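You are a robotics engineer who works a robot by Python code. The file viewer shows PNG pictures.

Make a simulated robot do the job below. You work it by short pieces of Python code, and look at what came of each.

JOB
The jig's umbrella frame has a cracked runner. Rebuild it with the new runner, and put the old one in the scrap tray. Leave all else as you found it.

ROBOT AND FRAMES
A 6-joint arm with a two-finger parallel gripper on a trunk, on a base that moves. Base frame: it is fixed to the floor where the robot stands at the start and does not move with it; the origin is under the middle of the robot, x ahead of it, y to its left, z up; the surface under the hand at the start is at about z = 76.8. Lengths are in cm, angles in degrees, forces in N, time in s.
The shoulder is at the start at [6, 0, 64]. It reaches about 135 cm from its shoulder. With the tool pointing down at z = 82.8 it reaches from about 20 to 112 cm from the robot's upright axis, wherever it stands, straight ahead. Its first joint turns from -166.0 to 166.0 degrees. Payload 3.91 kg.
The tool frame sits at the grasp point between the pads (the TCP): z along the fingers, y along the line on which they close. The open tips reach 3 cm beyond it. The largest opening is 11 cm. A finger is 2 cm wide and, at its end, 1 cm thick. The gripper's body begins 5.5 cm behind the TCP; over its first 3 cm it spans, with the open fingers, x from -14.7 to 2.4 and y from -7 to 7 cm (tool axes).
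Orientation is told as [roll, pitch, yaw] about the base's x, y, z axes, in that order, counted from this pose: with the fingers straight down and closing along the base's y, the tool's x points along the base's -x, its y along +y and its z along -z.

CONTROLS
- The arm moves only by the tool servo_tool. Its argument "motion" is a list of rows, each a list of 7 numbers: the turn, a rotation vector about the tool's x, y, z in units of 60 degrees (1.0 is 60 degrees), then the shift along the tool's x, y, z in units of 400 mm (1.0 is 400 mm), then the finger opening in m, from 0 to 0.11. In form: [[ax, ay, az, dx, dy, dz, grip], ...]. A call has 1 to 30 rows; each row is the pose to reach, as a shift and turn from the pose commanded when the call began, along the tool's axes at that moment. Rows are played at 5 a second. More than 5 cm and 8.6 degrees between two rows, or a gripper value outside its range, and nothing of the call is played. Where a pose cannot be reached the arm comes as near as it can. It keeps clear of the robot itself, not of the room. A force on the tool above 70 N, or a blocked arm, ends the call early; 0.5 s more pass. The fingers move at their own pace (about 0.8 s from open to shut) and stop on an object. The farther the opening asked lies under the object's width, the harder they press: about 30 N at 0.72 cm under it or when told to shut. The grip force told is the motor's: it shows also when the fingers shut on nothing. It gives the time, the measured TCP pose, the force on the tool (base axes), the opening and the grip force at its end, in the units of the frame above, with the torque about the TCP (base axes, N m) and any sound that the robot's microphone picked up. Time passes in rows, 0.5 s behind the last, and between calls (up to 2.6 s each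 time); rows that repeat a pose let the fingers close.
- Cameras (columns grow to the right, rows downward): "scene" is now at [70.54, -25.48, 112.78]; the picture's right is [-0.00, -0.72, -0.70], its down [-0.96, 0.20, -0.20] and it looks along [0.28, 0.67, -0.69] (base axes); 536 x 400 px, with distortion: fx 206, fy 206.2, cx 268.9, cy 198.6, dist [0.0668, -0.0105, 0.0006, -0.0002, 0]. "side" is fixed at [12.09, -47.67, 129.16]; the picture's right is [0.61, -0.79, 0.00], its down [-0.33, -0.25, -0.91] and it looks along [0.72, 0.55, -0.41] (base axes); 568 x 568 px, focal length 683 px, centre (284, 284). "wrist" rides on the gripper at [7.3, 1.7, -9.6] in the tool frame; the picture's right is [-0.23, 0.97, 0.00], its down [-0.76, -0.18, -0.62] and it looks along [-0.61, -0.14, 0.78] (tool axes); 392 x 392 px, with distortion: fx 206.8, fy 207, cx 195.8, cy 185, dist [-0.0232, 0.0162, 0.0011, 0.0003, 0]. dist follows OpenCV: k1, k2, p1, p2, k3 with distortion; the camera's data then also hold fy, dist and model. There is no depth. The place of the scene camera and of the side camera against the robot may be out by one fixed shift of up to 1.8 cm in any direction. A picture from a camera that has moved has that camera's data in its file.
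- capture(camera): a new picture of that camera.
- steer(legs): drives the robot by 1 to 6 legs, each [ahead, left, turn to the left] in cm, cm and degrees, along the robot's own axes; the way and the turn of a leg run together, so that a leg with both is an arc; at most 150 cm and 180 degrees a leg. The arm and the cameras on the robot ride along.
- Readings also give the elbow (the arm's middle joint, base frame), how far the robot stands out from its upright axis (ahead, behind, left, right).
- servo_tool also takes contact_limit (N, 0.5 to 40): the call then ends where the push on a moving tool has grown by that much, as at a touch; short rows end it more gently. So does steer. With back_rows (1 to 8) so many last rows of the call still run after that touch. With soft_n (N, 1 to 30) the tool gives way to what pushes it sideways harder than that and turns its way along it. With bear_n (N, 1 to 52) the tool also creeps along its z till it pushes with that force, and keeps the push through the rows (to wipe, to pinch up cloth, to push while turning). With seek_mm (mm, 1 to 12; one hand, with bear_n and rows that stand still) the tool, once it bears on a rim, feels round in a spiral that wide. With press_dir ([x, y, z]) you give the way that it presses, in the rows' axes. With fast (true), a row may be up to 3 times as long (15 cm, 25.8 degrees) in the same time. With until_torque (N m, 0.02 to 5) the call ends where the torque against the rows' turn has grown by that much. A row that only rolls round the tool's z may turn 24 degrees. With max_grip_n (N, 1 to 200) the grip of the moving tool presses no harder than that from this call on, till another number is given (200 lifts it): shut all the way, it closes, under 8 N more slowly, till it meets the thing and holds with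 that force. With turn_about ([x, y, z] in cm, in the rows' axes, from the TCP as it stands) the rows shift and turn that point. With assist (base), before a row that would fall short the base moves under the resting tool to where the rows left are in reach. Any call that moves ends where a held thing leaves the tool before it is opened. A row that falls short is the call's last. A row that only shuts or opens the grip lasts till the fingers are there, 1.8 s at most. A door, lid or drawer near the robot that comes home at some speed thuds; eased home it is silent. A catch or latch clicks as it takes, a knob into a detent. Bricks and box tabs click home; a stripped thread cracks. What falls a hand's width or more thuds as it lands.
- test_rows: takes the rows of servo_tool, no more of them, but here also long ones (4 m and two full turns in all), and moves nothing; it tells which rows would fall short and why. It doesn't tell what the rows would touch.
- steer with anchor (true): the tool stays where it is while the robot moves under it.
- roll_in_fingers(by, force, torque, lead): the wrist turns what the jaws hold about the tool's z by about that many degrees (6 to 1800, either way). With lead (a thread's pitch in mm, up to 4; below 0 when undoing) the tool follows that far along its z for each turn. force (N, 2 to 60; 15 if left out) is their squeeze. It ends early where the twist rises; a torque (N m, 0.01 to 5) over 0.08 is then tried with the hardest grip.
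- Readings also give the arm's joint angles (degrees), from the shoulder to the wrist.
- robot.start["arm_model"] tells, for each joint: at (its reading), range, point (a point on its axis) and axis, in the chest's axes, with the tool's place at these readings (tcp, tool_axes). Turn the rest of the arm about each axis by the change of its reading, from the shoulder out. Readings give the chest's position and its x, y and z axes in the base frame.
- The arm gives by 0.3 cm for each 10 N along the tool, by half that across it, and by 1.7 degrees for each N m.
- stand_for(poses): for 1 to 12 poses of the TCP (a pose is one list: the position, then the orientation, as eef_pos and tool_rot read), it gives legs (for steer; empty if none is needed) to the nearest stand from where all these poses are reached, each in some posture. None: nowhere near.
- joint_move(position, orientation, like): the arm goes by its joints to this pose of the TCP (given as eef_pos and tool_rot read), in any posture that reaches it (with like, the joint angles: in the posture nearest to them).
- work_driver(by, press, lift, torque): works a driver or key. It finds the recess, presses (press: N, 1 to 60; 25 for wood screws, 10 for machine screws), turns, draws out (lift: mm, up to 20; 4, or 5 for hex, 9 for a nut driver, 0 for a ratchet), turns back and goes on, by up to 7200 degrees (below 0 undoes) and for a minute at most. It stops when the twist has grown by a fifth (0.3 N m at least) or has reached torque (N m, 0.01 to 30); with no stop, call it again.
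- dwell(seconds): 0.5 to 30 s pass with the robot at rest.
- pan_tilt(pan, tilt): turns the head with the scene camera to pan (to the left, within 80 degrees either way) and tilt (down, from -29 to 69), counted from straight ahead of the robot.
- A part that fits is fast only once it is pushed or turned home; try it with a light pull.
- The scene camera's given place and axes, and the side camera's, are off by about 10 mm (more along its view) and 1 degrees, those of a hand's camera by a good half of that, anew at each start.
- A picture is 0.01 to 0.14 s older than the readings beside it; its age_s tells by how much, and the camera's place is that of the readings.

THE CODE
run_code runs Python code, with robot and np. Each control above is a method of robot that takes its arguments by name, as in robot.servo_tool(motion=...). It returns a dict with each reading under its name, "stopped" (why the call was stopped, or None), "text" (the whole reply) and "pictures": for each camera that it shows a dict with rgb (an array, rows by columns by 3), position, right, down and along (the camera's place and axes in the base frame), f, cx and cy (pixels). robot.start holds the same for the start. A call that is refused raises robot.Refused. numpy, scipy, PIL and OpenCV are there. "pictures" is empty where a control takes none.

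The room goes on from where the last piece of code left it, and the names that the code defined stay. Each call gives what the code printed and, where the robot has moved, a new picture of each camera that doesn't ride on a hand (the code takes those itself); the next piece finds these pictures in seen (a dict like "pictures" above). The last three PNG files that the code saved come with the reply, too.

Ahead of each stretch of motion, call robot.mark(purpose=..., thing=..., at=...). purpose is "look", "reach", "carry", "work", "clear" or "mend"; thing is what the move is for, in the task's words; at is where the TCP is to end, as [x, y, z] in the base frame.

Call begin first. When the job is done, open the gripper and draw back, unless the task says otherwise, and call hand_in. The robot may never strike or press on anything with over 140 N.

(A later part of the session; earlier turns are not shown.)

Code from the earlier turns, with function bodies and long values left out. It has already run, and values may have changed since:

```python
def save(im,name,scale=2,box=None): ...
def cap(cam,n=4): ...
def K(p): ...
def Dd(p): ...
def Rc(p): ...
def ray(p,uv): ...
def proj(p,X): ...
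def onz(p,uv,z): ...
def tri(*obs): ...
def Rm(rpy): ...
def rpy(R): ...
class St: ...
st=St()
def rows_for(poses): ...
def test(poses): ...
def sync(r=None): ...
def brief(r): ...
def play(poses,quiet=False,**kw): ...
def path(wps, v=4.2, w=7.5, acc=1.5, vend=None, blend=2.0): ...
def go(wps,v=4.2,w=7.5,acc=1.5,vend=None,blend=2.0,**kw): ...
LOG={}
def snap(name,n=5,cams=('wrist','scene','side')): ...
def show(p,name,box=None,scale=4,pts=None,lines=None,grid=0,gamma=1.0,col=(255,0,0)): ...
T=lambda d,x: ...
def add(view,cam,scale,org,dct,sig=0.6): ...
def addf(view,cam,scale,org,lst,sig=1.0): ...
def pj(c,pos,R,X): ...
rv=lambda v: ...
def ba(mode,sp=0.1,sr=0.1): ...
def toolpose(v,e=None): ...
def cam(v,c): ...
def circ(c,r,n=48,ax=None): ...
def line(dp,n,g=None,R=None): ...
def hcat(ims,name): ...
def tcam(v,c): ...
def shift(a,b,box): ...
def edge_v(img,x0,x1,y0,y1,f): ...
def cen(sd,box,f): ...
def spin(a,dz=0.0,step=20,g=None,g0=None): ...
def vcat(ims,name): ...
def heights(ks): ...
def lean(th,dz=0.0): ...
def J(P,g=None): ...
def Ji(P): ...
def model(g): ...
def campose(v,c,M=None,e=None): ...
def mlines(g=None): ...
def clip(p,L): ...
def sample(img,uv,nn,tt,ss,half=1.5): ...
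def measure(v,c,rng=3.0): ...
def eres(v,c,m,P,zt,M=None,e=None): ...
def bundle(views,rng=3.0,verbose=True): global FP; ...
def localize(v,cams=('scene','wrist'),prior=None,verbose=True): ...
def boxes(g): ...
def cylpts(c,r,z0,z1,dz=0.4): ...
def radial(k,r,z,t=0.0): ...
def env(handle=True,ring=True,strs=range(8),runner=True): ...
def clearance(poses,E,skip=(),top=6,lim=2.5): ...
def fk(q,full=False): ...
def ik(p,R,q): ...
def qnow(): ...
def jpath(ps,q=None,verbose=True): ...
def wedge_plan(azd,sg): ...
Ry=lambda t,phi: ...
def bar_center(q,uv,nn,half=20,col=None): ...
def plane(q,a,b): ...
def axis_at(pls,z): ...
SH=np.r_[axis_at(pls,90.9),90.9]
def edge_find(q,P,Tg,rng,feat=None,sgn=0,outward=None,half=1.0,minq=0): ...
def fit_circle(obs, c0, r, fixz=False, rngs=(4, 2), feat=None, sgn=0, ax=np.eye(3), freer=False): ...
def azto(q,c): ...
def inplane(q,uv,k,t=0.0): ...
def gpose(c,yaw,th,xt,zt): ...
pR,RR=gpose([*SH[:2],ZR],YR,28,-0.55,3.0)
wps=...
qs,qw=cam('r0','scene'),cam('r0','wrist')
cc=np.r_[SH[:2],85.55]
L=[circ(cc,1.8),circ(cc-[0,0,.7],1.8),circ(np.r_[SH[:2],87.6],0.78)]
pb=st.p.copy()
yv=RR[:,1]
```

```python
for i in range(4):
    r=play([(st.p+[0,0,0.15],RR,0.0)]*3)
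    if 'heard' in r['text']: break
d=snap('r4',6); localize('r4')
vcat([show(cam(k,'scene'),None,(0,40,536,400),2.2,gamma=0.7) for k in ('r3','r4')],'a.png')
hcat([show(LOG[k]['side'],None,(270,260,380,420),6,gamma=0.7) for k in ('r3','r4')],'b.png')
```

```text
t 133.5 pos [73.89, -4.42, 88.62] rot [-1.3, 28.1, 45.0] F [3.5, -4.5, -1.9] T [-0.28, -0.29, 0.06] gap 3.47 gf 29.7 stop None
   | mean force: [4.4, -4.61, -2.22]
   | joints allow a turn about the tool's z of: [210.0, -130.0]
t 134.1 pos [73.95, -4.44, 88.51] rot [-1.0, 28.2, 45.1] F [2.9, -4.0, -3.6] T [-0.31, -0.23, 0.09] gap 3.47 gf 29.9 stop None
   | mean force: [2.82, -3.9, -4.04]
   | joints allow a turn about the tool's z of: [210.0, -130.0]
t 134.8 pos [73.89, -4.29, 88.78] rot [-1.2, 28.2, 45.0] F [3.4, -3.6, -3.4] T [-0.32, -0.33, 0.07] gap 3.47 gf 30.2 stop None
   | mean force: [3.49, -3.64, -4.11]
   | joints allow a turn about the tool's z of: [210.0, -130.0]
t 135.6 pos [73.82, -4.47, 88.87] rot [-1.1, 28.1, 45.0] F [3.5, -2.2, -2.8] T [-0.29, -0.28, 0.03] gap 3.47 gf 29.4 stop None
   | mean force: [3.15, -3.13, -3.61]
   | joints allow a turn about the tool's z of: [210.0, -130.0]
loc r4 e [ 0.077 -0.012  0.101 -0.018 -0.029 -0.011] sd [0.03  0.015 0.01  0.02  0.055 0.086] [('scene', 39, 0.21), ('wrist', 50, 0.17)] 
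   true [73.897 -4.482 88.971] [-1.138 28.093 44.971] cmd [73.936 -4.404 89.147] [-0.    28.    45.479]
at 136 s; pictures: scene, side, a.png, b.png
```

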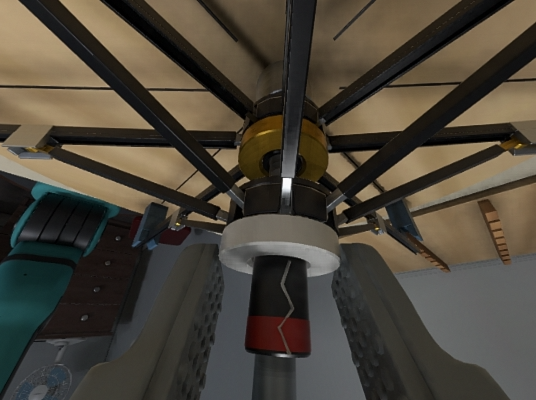

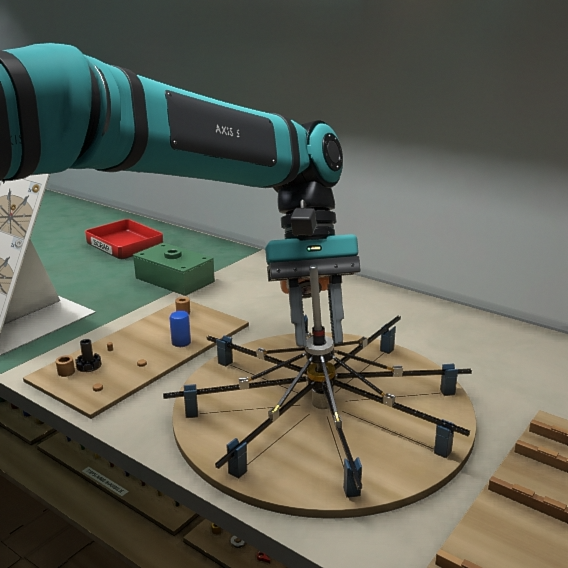

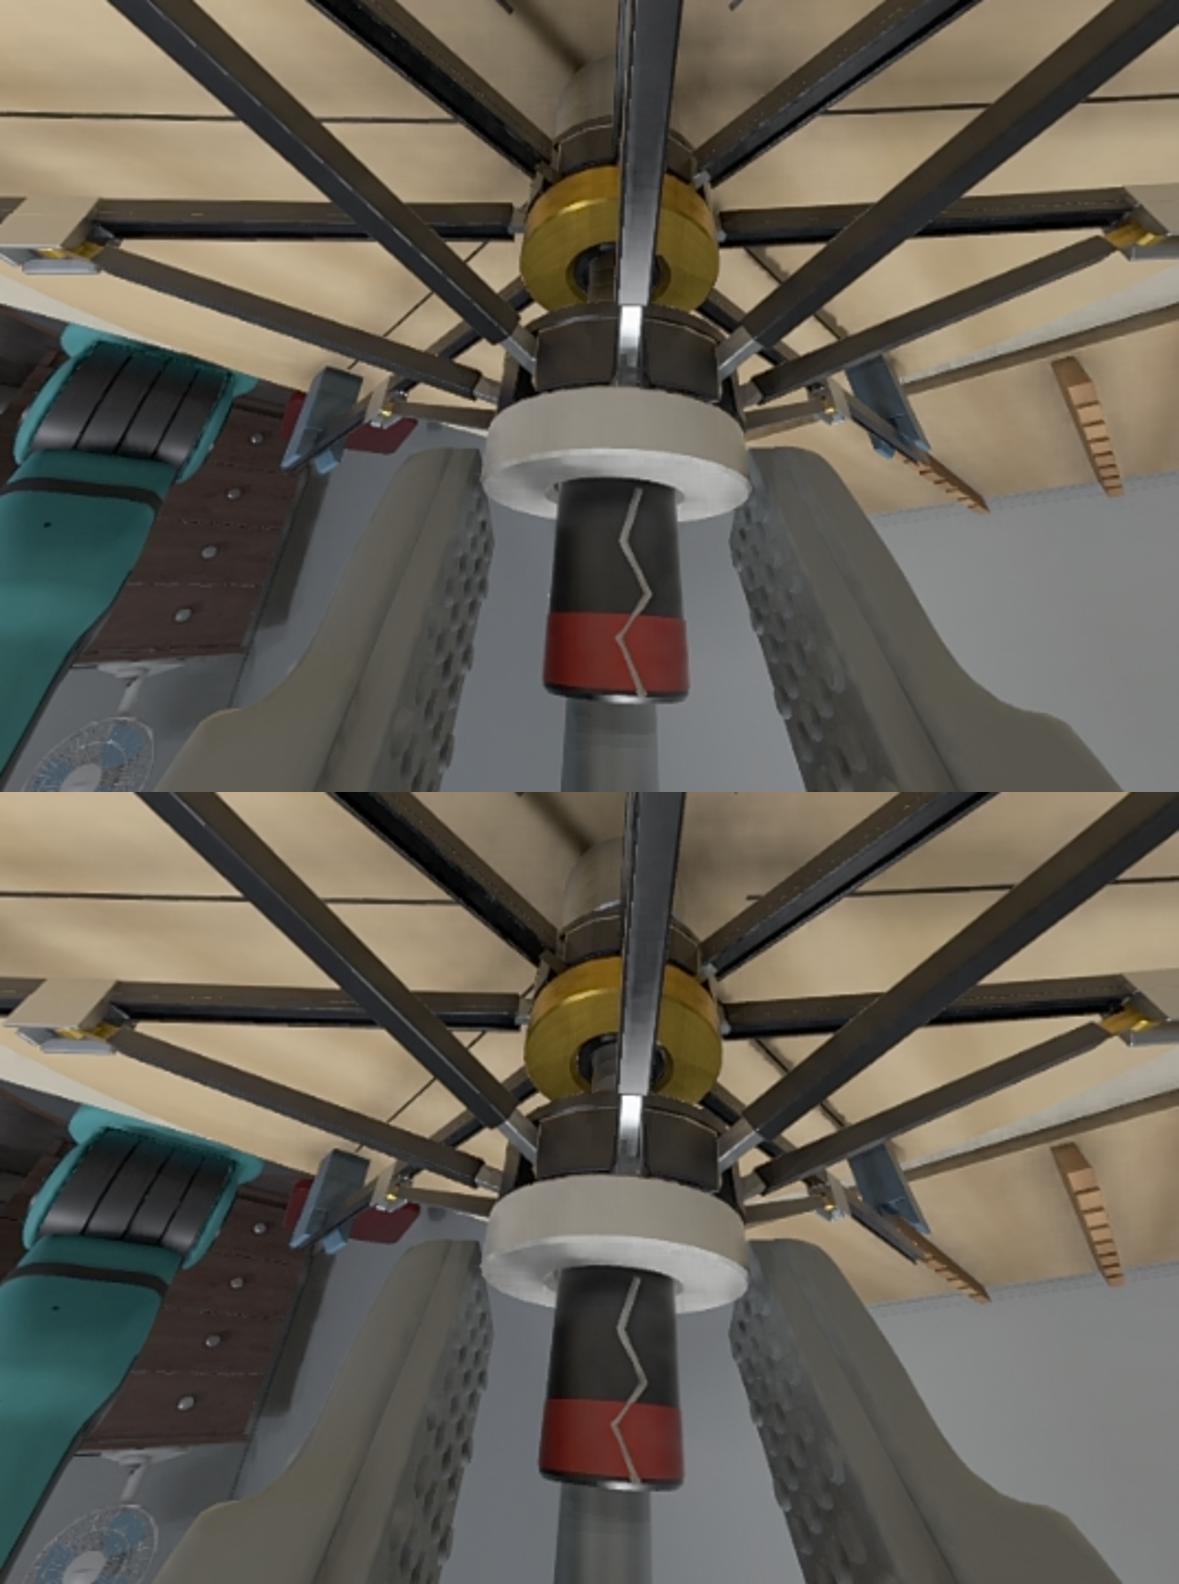

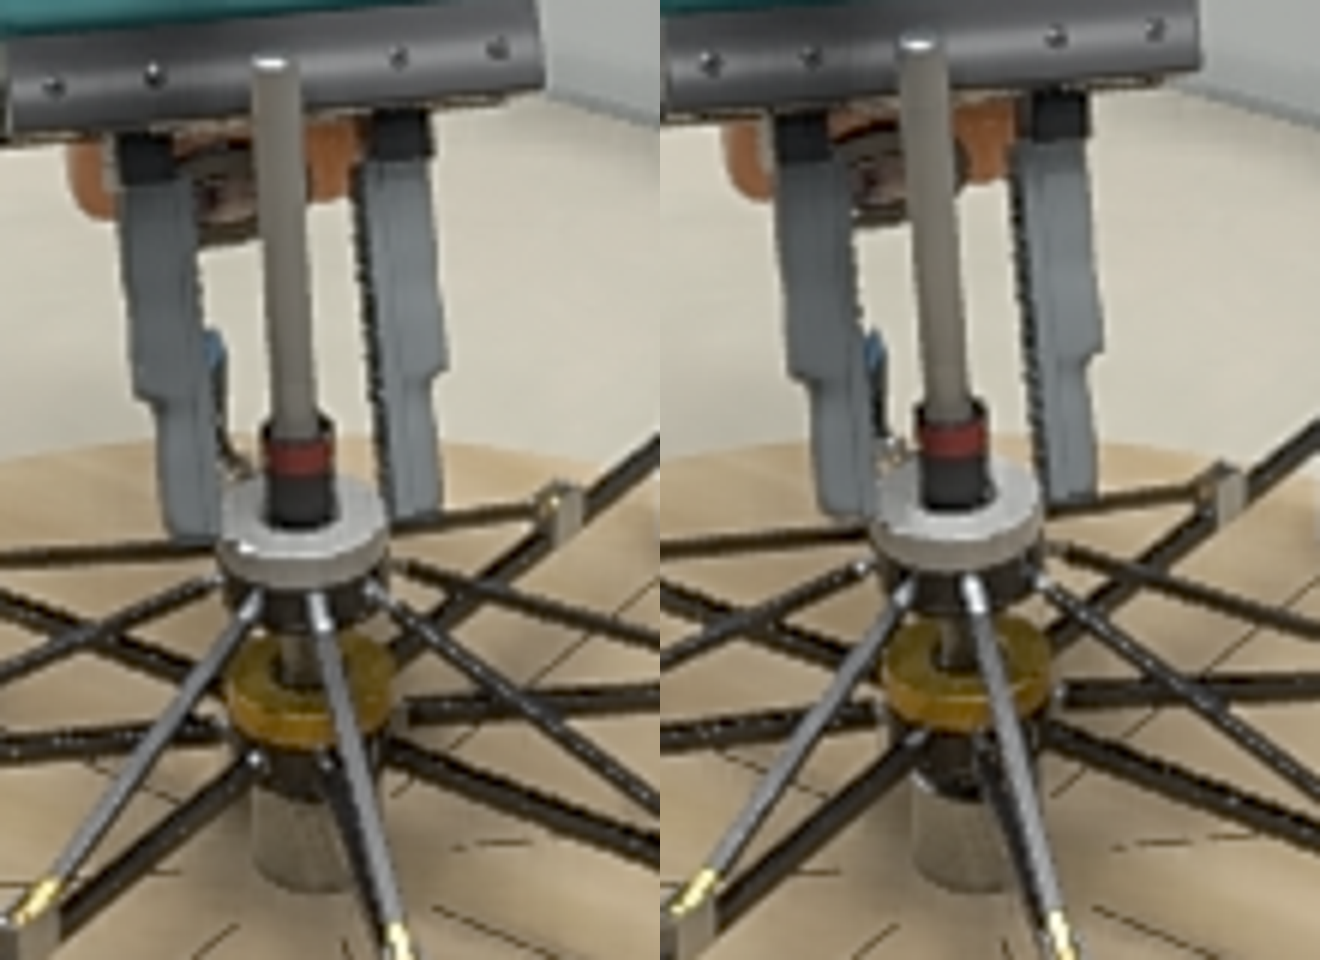

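```python
robot.mark(purpose='mend',thing='umbrella frame (set it back upright in the jig)',at=pR.tolist())
r=play(line(pR+0.2*yv+[0,0,0.05]-st.p,5)+[(pR+0.2*yv+[0,0,0.05],RR,0.046)])
d=snap('r5',6); localize('r5'); heights(['h2','r5'])
def onplane_t(v,uv,y):
    q=cam(v,'side'); p,R=toolpose(v); o,dd=ray(q,uv); o=R.T@(o-p); dd=R.T@dd; return (o+dd*(y-o[1])/dd[1])
for n,(X_,Y_),y in [('h1',(75,490),3.2),('h2',(205,415),3.2),('h3',(347,605),3.2),('h4',(225,703),3.2),('h5',(205,700),3.2),('lens',(180,680),0),('lens2',(205,708),0),('motor',(332,575),2.5),('wcam low',(912,413),1.7),('wcam in',(838,345),1.7),('wcam out',(988,330),1.7),('tip',(500,962),2.45),('tip2',(587,962),2.45),('body',(478,665),7),('body2',(683,655),7)]:
    print(n,onplane_t('hturn2',(220+X_/5-.5,90+Y_/5-.5),y).round(2))
show(cam('r5','scene'),'a.png',scale=2.5,gamma=0.7)
```

```text
t 137.1 pos [74.18, -4.73, 88.0] rot [0.0, 28.1, 45.5] F [0.5, -0.6, 0.7] T [0.03, -0.03, 0.02] gap 4.56 gf 0.0 stop None
   | joints allow a turn about the tool's z of: [210.0, -130.0]
loc r5 e [-0.02  -0.052 -0.061 -0.008  0.019 -0.091] sd [0.03  0.015 0.011 0.021 0.056 0.104] [('scene', 32, 0.22), ('wrist', 41, 0.21)] 
   true [74.16  -4.782 87.939] [ 0.009 28.119 45.414] cmd [74.292 -4.754 88.097] [-0.    28.    45.479]
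h2       handle  0.29 -0.86 | sleeve  0.24 -0.06 | wring  0.19 -0.02 | brass  0.16 -0.51 | ribroot -0.05 -0.51
r5       handle none | sleeve -0.15 -0.00 | wring -0.06  0.16 | brass -0.28 -0.46 | ribroot -0.36 -0.33
h1 [-10.6    3.2   -9.06]
h2 [ -7.78   3.2  -10.57]
h3 [-4.77  3.2  -6.2 ]
h4 [-7.49  3.2  -4.08]
h5 [-7.93  3.2  -4.18]
lens [-8.21  0.   -3.53]
lens2 [-7.65  0.   -2.82]
motor [-5.01  2.5  -6.67]
wcam low [ 8.13  1.7  -9.52]
wcam in [  6.35   1.7  -11.13]
wcam out [  9.74   1.7  -11.32]
tip [-1.13  2.45  2.92]
tip2 [0.92 2.45 3.06]
body [-2.53  7.   -6.02]
body2 [ 1.85  7.   -6.  ]
at 137 s; pictures: scene, side, a.png
```

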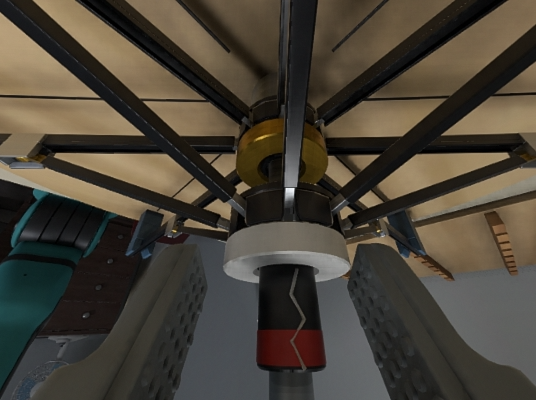

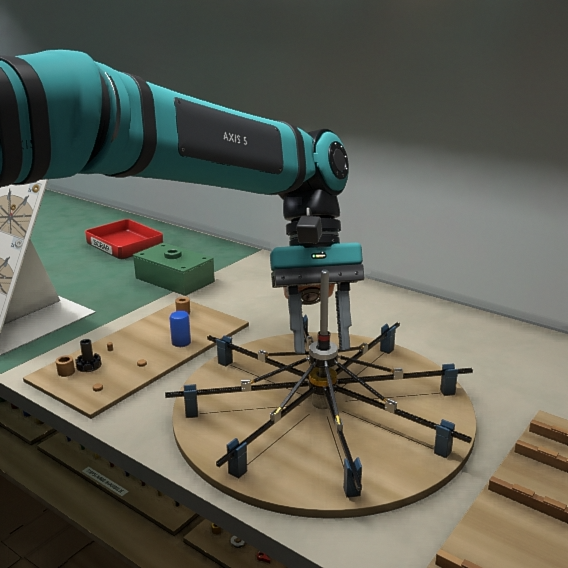

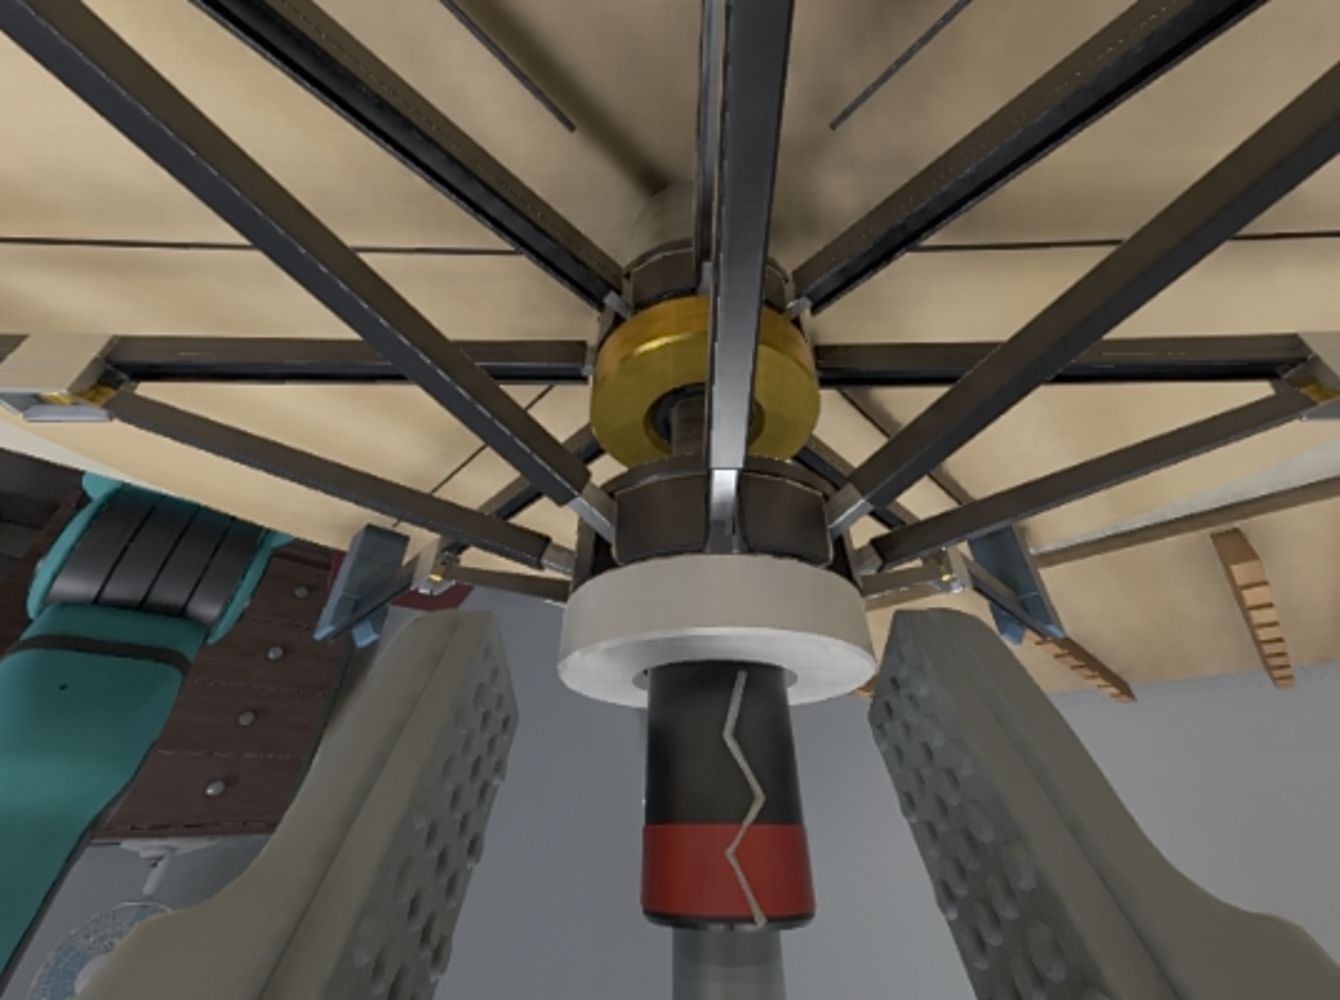

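```python
import inspect
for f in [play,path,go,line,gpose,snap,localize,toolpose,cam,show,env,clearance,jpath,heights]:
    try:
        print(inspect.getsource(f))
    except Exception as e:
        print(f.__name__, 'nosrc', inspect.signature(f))
print(list(LOG.keys()))
```

```text
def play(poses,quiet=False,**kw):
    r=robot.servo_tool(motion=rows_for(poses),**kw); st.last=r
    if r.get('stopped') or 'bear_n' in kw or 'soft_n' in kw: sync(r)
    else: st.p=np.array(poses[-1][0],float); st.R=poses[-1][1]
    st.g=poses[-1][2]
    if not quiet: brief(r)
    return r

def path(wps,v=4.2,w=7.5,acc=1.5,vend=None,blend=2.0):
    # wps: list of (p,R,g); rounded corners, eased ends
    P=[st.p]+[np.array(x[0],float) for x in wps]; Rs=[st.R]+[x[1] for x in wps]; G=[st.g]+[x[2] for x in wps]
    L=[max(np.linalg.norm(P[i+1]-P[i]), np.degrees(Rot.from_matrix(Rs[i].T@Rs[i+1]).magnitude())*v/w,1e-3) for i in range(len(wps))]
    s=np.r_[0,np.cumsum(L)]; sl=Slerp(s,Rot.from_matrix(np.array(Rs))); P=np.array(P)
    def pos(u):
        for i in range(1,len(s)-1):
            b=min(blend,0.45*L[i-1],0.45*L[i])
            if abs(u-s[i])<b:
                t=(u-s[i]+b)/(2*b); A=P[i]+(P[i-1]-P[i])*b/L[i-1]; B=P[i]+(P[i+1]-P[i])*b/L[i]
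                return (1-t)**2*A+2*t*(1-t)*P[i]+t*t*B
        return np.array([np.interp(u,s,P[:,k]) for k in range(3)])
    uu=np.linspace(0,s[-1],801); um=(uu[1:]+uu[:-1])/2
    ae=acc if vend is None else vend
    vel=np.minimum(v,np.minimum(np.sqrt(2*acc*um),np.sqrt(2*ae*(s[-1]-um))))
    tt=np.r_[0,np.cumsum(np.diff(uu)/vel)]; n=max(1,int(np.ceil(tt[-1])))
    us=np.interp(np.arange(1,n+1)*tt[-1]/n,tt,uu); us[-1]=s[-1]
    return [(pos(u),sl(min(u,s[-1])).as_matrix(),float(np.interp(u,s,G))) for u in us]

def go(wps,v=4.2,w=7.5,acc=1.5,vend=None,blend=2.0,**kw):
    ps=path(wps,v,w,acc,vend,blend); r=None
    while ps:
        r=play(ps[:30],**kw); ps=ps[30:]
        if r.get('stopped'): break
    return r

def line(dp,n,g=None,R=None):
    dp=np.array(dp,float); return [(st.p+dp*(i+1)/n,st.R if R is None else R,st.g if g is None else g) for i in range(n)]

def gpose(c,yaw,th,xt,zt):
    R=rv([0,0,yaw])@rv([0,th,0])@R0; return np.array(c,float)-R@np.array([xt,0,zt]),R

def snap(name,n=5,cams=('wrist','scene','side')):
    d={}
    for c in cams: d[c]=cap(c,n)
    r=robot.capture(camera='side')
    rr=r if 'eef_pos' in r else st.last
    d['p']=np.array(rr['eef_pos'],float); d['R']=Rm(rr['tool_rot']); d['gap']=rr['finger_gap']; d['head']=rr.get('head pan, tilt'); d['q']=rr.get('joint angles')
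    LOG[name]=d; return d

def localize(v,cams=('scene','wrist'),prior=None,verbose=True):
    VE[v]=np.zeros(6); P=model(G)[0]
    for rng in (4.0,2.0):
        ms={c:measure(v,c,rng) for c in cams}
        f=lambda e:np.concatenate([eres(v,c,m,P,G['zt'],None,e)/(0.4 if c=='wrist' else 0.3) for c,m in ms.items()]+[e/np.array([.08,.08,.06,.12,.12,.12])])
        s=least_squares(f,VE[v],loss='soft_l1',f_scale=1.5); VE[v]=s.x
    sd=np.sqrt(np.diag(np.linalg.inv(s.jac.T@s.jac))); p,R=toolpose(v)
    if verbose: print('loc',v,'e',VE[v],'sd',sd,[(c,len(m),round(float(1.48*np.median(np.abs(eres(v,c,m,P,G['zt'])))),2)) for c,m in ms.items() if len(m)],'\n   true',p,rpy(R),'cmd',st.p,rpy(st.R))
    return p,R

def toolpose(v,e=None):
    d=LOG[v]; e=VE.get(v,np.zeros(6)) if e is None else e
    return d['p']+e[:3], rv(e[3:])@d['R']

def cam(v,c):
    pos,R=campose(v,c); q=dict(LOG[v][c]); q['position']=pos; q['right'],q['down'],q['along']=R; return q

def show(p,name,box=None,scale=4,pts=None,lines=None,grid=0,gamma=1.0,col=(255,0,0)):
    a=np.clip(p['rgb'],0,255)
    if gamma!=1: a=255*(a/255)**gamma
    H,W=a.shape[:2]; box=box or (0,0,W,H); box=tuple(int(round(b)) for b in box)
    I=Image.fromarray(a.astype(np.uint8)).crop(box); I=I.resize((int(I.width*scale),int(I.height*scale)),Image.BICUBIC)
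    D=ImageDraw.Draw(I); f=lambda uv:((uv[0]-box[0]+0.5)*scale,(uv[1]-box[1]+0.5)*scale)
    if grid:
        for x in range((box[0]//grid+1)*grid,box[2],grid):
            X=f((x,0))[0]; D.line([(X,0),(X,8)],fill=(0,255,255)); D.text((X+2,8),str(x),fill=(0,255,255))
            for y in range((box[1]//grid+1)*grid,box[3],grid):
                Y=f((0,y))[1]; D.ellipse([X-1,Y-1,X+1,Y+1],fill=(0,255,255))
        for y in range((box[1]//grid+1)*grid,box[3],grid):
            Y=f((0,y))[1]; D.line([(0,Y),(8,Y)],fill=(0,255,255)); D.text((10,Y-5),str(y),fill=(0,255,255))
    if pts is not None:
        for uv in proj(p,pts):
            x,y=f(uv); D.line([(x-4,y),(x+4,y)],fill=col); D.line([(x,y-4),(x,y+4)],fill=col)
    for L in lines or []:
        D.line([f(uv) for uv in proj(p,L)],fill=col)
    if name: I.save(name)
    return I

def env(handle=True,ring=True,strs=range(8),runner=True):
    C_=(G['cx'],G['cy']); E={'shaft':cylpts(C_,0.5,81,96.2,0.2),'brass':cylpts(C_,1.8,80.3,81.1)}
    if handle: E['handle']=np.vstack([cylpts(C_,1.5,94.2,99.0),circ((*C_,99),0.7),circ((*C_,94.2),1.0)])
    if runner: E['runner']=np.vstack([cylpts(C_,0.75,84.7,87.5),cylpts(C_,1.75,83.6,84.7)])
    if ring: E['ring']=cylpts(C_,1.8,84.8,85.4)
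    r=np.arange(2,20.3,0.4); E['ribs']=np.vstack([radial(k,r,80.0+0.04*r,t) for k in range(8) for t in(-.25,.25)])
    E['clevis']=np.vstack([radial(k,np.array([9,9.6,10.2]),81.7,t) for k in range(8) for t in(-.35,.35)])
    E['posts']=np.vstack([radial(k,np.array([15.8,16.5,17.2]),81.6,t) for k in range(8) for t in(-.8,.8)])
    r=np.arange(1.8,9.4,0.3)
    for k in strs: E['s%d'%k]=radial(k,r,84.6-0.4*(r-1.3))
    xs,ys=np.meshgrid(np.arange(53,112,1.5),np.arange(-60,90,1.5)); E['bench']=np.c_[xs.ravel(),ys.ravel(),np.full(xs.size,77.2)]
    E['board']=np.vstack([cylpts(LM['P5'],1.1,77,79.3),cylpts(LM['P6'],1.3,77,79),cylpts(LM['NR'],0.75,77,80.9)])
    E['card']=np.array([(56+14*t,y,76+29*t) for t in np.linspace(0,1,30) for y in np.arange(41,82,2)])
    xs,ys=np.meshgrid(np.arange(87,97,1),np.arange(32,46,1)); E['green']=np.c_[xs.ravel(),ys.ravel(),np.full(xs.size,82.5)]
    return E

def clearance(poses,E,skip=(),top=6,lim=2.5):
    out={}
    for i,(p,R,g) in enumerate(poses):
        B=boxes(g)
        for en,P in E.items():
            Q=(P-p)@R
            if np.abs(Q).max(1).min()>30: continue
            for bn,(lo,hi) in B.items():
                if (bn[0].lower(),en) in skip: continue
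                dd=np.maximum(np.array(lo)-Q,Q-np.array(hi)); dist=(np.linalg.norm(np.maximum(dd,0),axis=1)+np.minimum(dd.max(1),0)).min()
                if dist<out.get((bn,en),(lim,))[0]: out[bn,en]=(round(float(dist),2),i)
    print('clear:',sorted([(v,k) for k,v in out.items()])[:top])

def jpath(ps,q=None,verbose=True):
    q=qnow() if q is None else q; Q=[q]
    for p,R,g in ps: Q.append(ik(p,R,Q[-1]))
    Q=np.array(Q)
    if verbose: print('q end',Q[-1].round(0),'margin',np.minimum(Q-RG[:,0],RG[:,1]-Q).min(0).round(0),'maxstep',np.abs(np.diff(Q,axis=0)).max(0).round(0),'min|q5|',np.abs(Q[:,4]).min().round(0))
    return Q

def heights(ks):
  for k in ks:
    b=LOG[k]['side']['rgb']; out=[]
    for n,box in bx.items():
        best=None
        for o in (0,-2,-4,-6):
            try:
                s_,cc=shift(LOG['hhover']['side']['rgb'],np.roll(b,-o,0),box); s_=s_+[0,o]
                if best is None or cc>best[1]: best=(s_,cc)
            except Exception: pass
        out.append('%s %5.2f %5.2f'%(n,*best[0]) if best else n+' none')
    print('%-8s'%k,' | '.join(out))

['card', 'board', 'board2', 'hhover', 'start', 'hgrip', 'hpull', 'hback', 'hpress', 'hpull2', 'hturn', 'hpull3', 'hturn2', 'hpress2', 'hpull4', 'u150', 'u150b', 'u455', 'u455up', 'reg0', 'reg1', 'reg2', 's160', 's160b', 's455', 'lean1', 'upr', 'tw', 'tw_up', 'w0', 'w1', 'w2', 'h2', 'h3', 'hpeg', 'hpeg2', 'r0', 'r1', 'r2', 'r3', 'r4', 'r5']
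at 137 s; pictures: none, as the robot has not moved
```

```python
snap('c0')
a=show(LOG['c0']['scene'],None,scale=2,gamma=0.8); b=show(LOG['c0']['wrist'],None,scale=2,gamma=0.8)
hcat([a,b]).save('a.png') if hasattr(hcat([a,b]),'save') else None
show(LOG['c0']['side'],'b.png',scale=2)
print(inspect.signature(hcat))
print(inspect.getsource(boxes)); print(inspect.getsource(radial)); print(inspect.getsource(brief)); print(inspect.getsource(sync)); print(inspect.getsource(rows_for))
```

```text
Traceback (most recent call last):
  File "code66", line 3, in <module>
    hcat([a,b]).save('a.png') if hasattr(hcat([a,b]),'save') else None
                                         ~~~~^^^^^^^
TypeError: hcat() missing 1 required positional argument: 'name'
at 137 s; pictures: none, as the robot has not moved
```

```python
hcat([a,b],'a.png')
show(LOG['c0']['side'],'b.png',scale=2)
q=LOG['card']['scene']; show(q,'c.png',scale=2.5)
```

```text
at 137 s; pictures: a.png, b.png, c.png
```

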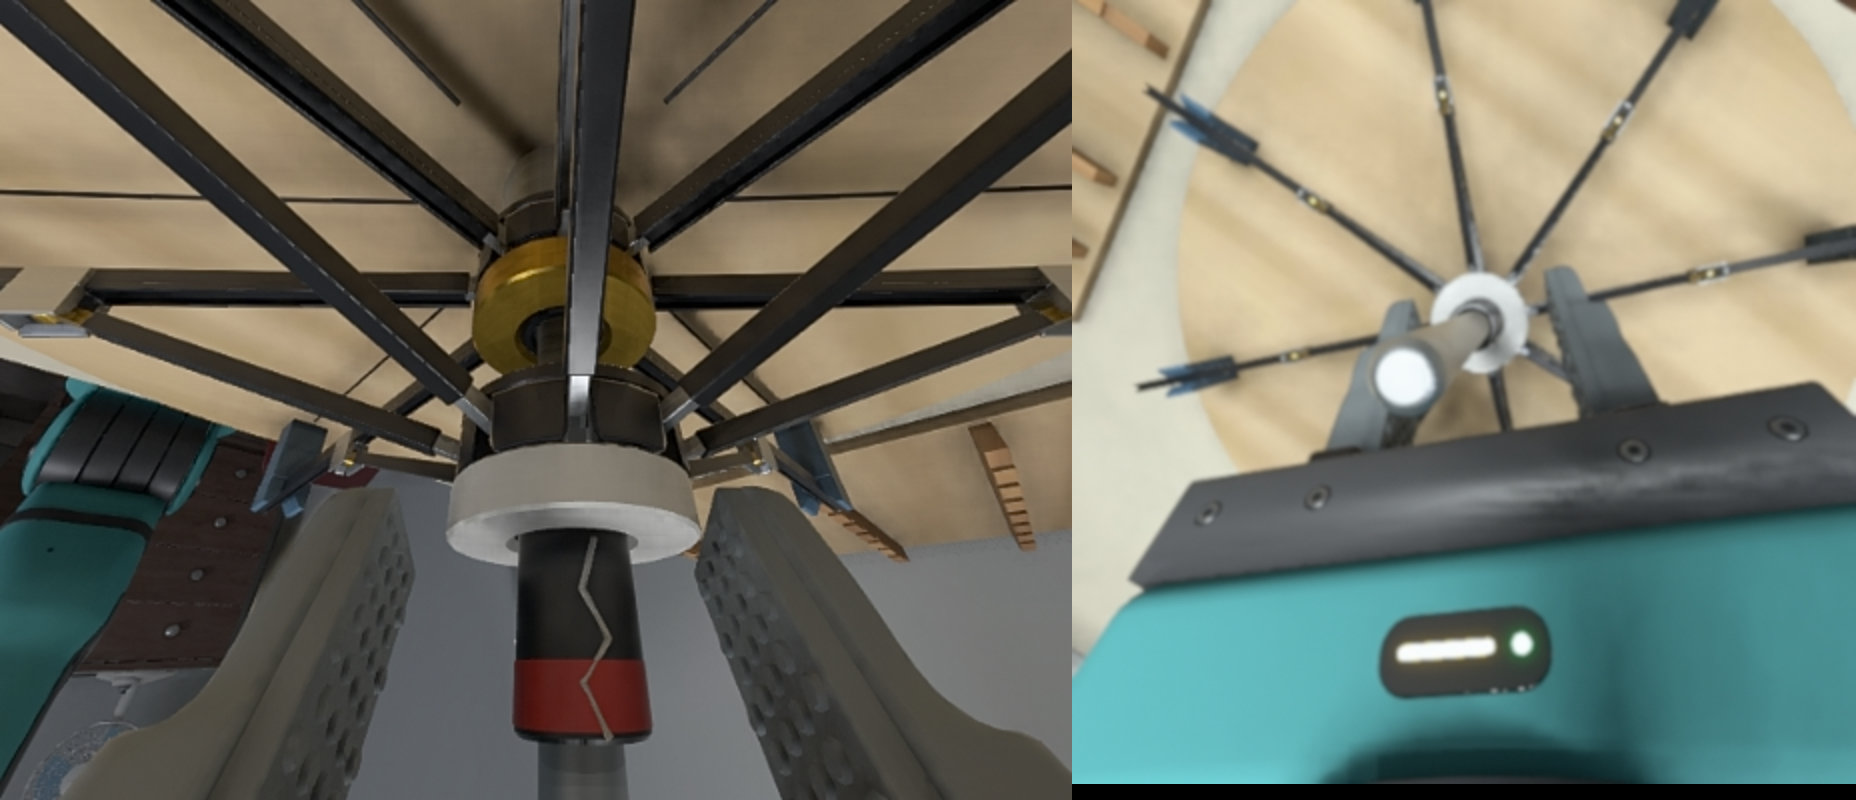

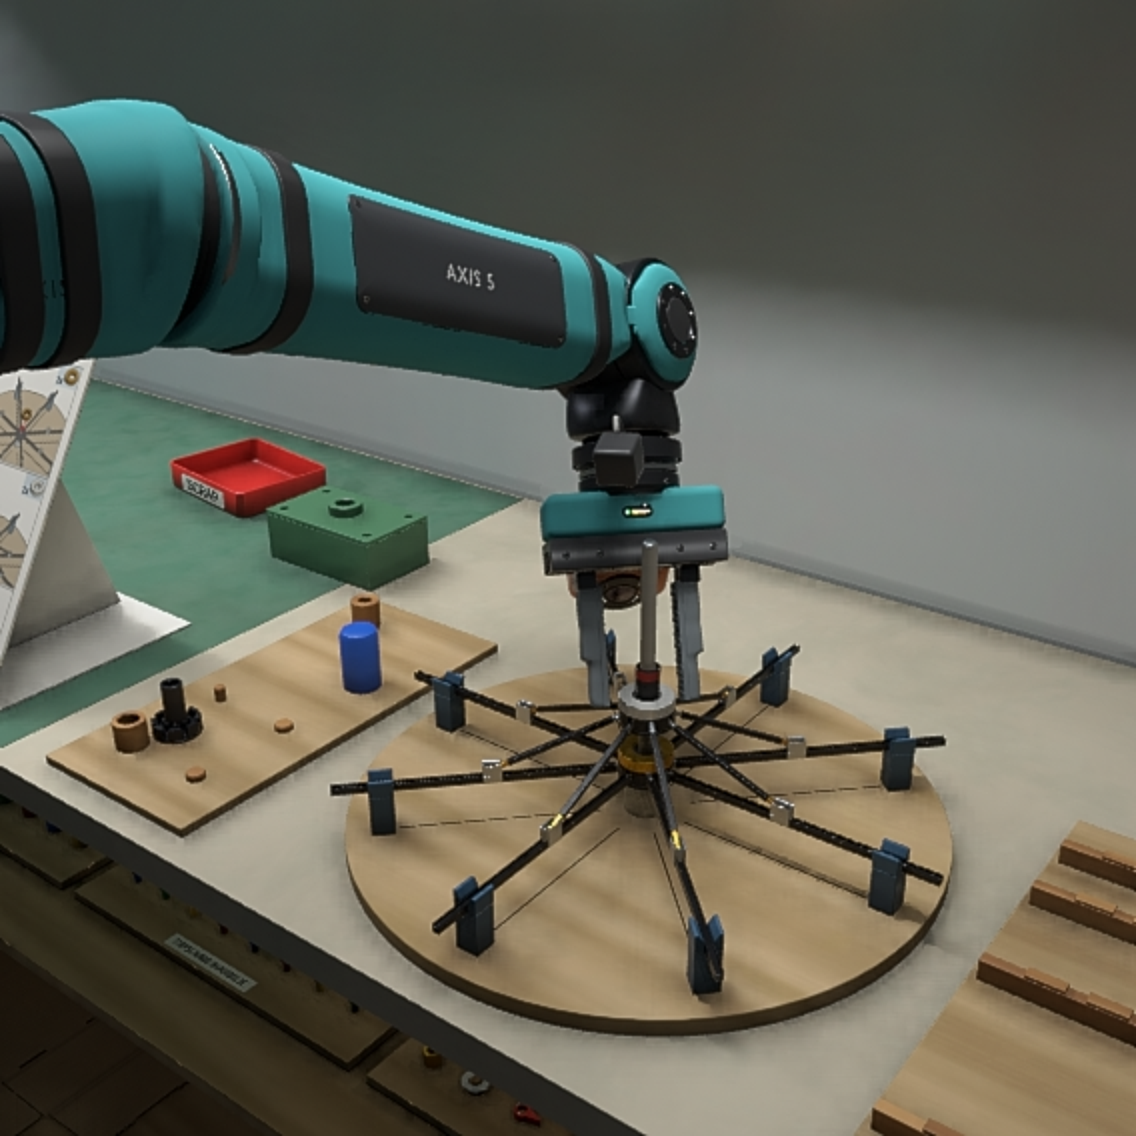

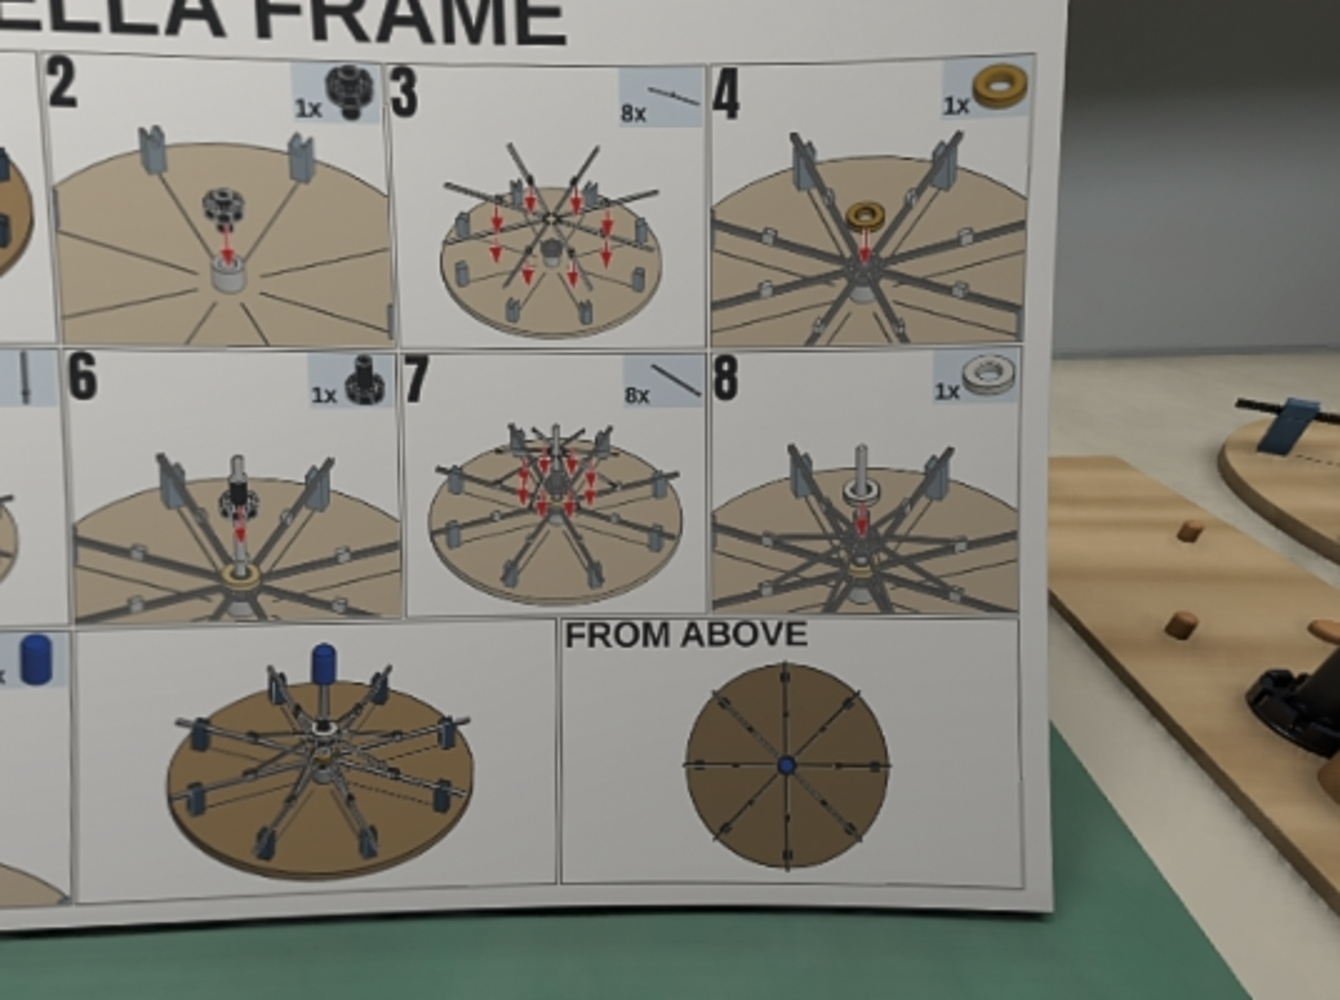

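```python
print({k:(v if k not in('pictures','arm_model','text') else '') for k,v in robot.start.items()})
s0=robot.start; p0=np.array(s0['eef_pos']); R0s=Rm(s0['tool_rot']); q=s0['pictures']['scene']
print('start cam in tool',R0s.T@(np.array(q['position'])-p0),R0s.T@np.array(q['along']))
p,R=toolpose('r5'); q=cam('r5','scene'); print('now cam in tool',R.T@(q['position']-p),R.T@q['along'])
for k,d in LOG.items(): print(k,d['head'],np.round(rpy(d['R']),0),np.round(d['p'],1))
```

```text
{'stopped': None, 'text': '', 'clock': 0.0, 'eef_pos': [56.18, -33.02, 107.69], 'tool_rot': [0.0, 0.0, 0.0], 'contact_force': [0.9, 0.2, 0.5], 'wrist_torque': [0.03, -0.01, 0.02], 'finger_gap': 10.98, 'grip_force': 0.0, 'joint angles': [33.6, 0.5, 0.0, 88.9, 0.0, 90.5, -33.6], 'elbow': [10.32, -2.93, 122.95], 'robot x, y, heading': [-0.14, 0.09, 0.3], 'stands out': [71.1, 30.5, 30.5, 40.2], 'chest position': [6.1, -0.0, 63.91], 'chest axes': [[1.0, 0.0, -0.0027], [0.0, 1.0, 0.0012], [0.0027, -0.0012, 1.0]], 'head pan, tilt': [44.2, -16.5], 'pictures': '', 'arm_model': ''}
start cam in tool [-14.36   7.54  -5.09] [-0.284  0.669  0.687]
now cam in tool [-5.169  0.229 -1.721] [0.492 0.003 0.871]
card [0.1, -18.0] [ -0. -40.  -0.] [38.8 53.3 87.1]
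board [0.1, -18.0] [0. 0. 0.] [53.8 19.9 97.4]
board2 [0.1, 30.0] [0. 0. 0.] [53.8 19.9 97.4]
hhover [0.1, 30.0] [0. 0. 0.] [ 74.5  -5.9 105.8]
Traceback (most recent call last):
  File "code68", line 5, in <module>
    for k,d in LOG.items(): print(k,d['head'],np.round(rpy(d['R']),0),np.round(d['p'],1))
                                    ~^^^^^^^^
KeyError: 'head'
at 137 s; pictures: none, as the robot has not moved
```

```python
for k in ['board','board2']:
    d=LOG[k]; q=d['scene']; print(k,d['R'].T@(np.array(q['position'])-d['p']),d['R'].T@np.array(q['along']))
for k,d in LOG.items():
    if 'R' in d: print(k,np.round(rpy(d['R']),0),np.round(d['p'],1),end=' ; ')
ims=[]
def headlines(p,R):
    H=[(-10.6,-9.1),(-7.8,-10.6),(-4.8,-6.2),(-7.6,-4.1),(-10.6,-9.1)]
    return [np.array([p+R@np.array([x,y,z]) for x,z in H]) for y in(-3.25,3.25)]+[np.array([p+R@np.array(v) for v in [(-5.17,.23,-1.72),(-4.67,.23,-0.85)]])]
for k in ['board','board2','hhover']:
    d=LOG[k]; 
    if 'side' not in d: continue
    q=cam(k,'side'); c=proj(q,np.array([d['p']+d['R']@np.array([-4,0,-6])]))[0]
    ims.append(show(q,None,box=(c[0]-90,c[1]-90,c[0]+90,c[1]+90),scale=3.5,lines=headlines(d['p'],d['R']) if k!='board' else None,gamma=0.7))
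hcat(ims,'a.png')
```

```text
board [-14.8     0.041  -1.94 ] [-0.308  0.002  0.952]
board2 [-4.63   0.034 -0.98 ] [0.5   0.003 0.866]
card [ -0. -40.  -0.] [38.8 53.3 87.1] ; board [0. 0. 0.] [53.8 19.9 97.4] ; board2 [0. 0. 0.] [53.8 19.9 97.4] ; hhover [0. 0. 0.] [ 74.5  -5.9 105.8] ; start [0. 0. 0.] [ 56.2 -33.  107.7] ; hgrip [-0. -0.  0.] [73.8 -5.8 98.1] ; hpull [-1. -0.  0.] [73.8 -5.5 99.3] ; hback [-0. -0.  0.] [73.6 -5.6 98.2] ; hpress [-0. -0.  0.] [73.7 -5.5 98.1] ; hpull2 [-0. -0.  0.] [73.7 -5.5 98.3] ; hturn [-0.  0. 20.] [73.8 -5.6 98. ] ; hpull3 [-0.  0. 20.] [73.8 -5.5 98.6] ; hturn2 [  0.   0. 135.] [73.8 -5.5 98.7] ; hpress2 [-0. -1.  0.] [73.6 -5.6 98. ] ; hpull4 [-0. -0.  0.] [73.6 -5.6 98.3] ; u150 [ -0.   0. 150.] [73.8 -5.6 98.2] ; u150b [   0.    0. -155.] [73.8 -5.6 98.1] ; u455 [  0.   0. 150.] [73.7 -5.5 98.2] ; u455up [ -0.   0. 150.] [73.7 -5.4 98.8] ; reg0 [ 0. -0.  0.] [73.7 -5.6 97.9] ; reg1 [-0. -0.  0.] [73.7 -5.6 97.9] ; reg2 [ 0. -0.  0.] [73.7 -5.7 98.3] ; s160 [  -0.    0. -160.] [73.7 -5.6 97.9] ; s160b [ -0.   0. 152.] [73.7 -5.6 97.9] ; s455 [   0.    0. -147.] [73.8 -5.5 97.7] ; lean1 [  -4.    0. -147.] [74.3 -6.7 97.8] ; upr [  -0.    0. -146.] [73.6 -5.5 97.8] ; tw [  -0.    0. -159.] [73.7 -5.5 97.7] ; tw_up [  -0.   -0. -159.] [73.6 -5.5 98.3] ; w0 [-90.   0.  23.] [69.8 -1.2 90.9] ; w1 [-90.   0.  23.] [71.6 -4.4 90.9] ; w2 [-90.   0.  23.] [71.8 -4.2 91.1] ; h2 [-0.  0. 23.] [ 73.9  -5.6 101.4] ; h3 [ 0. -0. 23.] [ 73.9  -5.5 101.1] ; hpeg [ 0.  0. 23.] [74.4 21.7 82.6] ; hpeg2 [-0.  0. 23.] [74.6 21.5 80.6] ; r0 [ 0. 28. 46.] [74.5 -5.  89.9] ; r1 [-0. 28. 45.] [74.4 -4.8 88. ] ; r2 [-0. 28. 45.] [74.4 -4.9 88.5] ; r3 [-2. 28. 45.] [73.9 -4.4 88.6] ; r4 [-1. 28. 45.] [73.8 -4.5 88.9] ; r5 [-0. 28. 46.] [74.2 -4.7 88.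 ] ; c0 [-0. 28. 46.] [74.2 -4.7 88. ] ;
at 137 s; pictures: a.png
```

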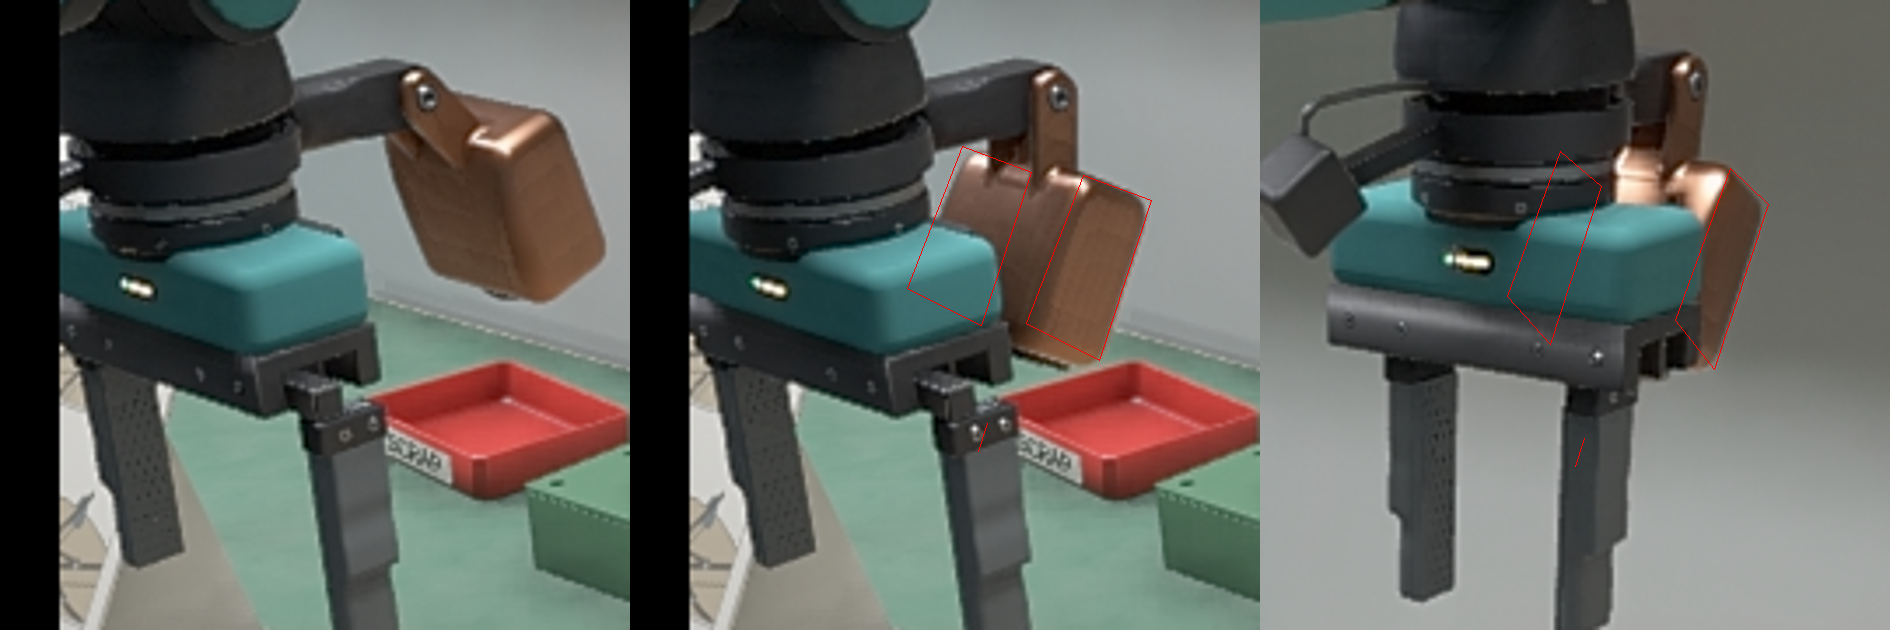

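```python
ims=[]
def headlines(p,R):
    H=[(-10.6,-9.1),(-7.8,-10.6),(-4.8,-6.2),(-7.6,-4.1),(-10.6,-9.1)]
    F=[(-1,-5.5),(-1,3),(1,3),(1,-5.5)]
    return [np.array([p+R@np.array([x,y,z]) for x,z in H]) for y in(-3.25,3.25)]+[np.array([p+R@np.array(v) for v in [(-5.17,.23,-1.72),(-4.67,.23,-0.85)]])]
for k in ['u150','hturn2','s455','w0','h2','c0']:
    d=LOG[k]; 
    if 'side' not in d: continue
    q=cam(k,'side'); c=proj(q,np.array([d['p']+d['R']@np.array([-4,0,-4])]))[0]
    ims.append(show(q,None,box=(c[0]-70,c[1]-70,c[0]+70,c[1]+70),scale=4.3,lines=headlines(d['p'],d['R']),gamma=0.6))
hcat(ims[:3],'a.png'); hcat(ims[3:],'b.png')
```

```text
at 137 s; pictures: a.png, b.png
```

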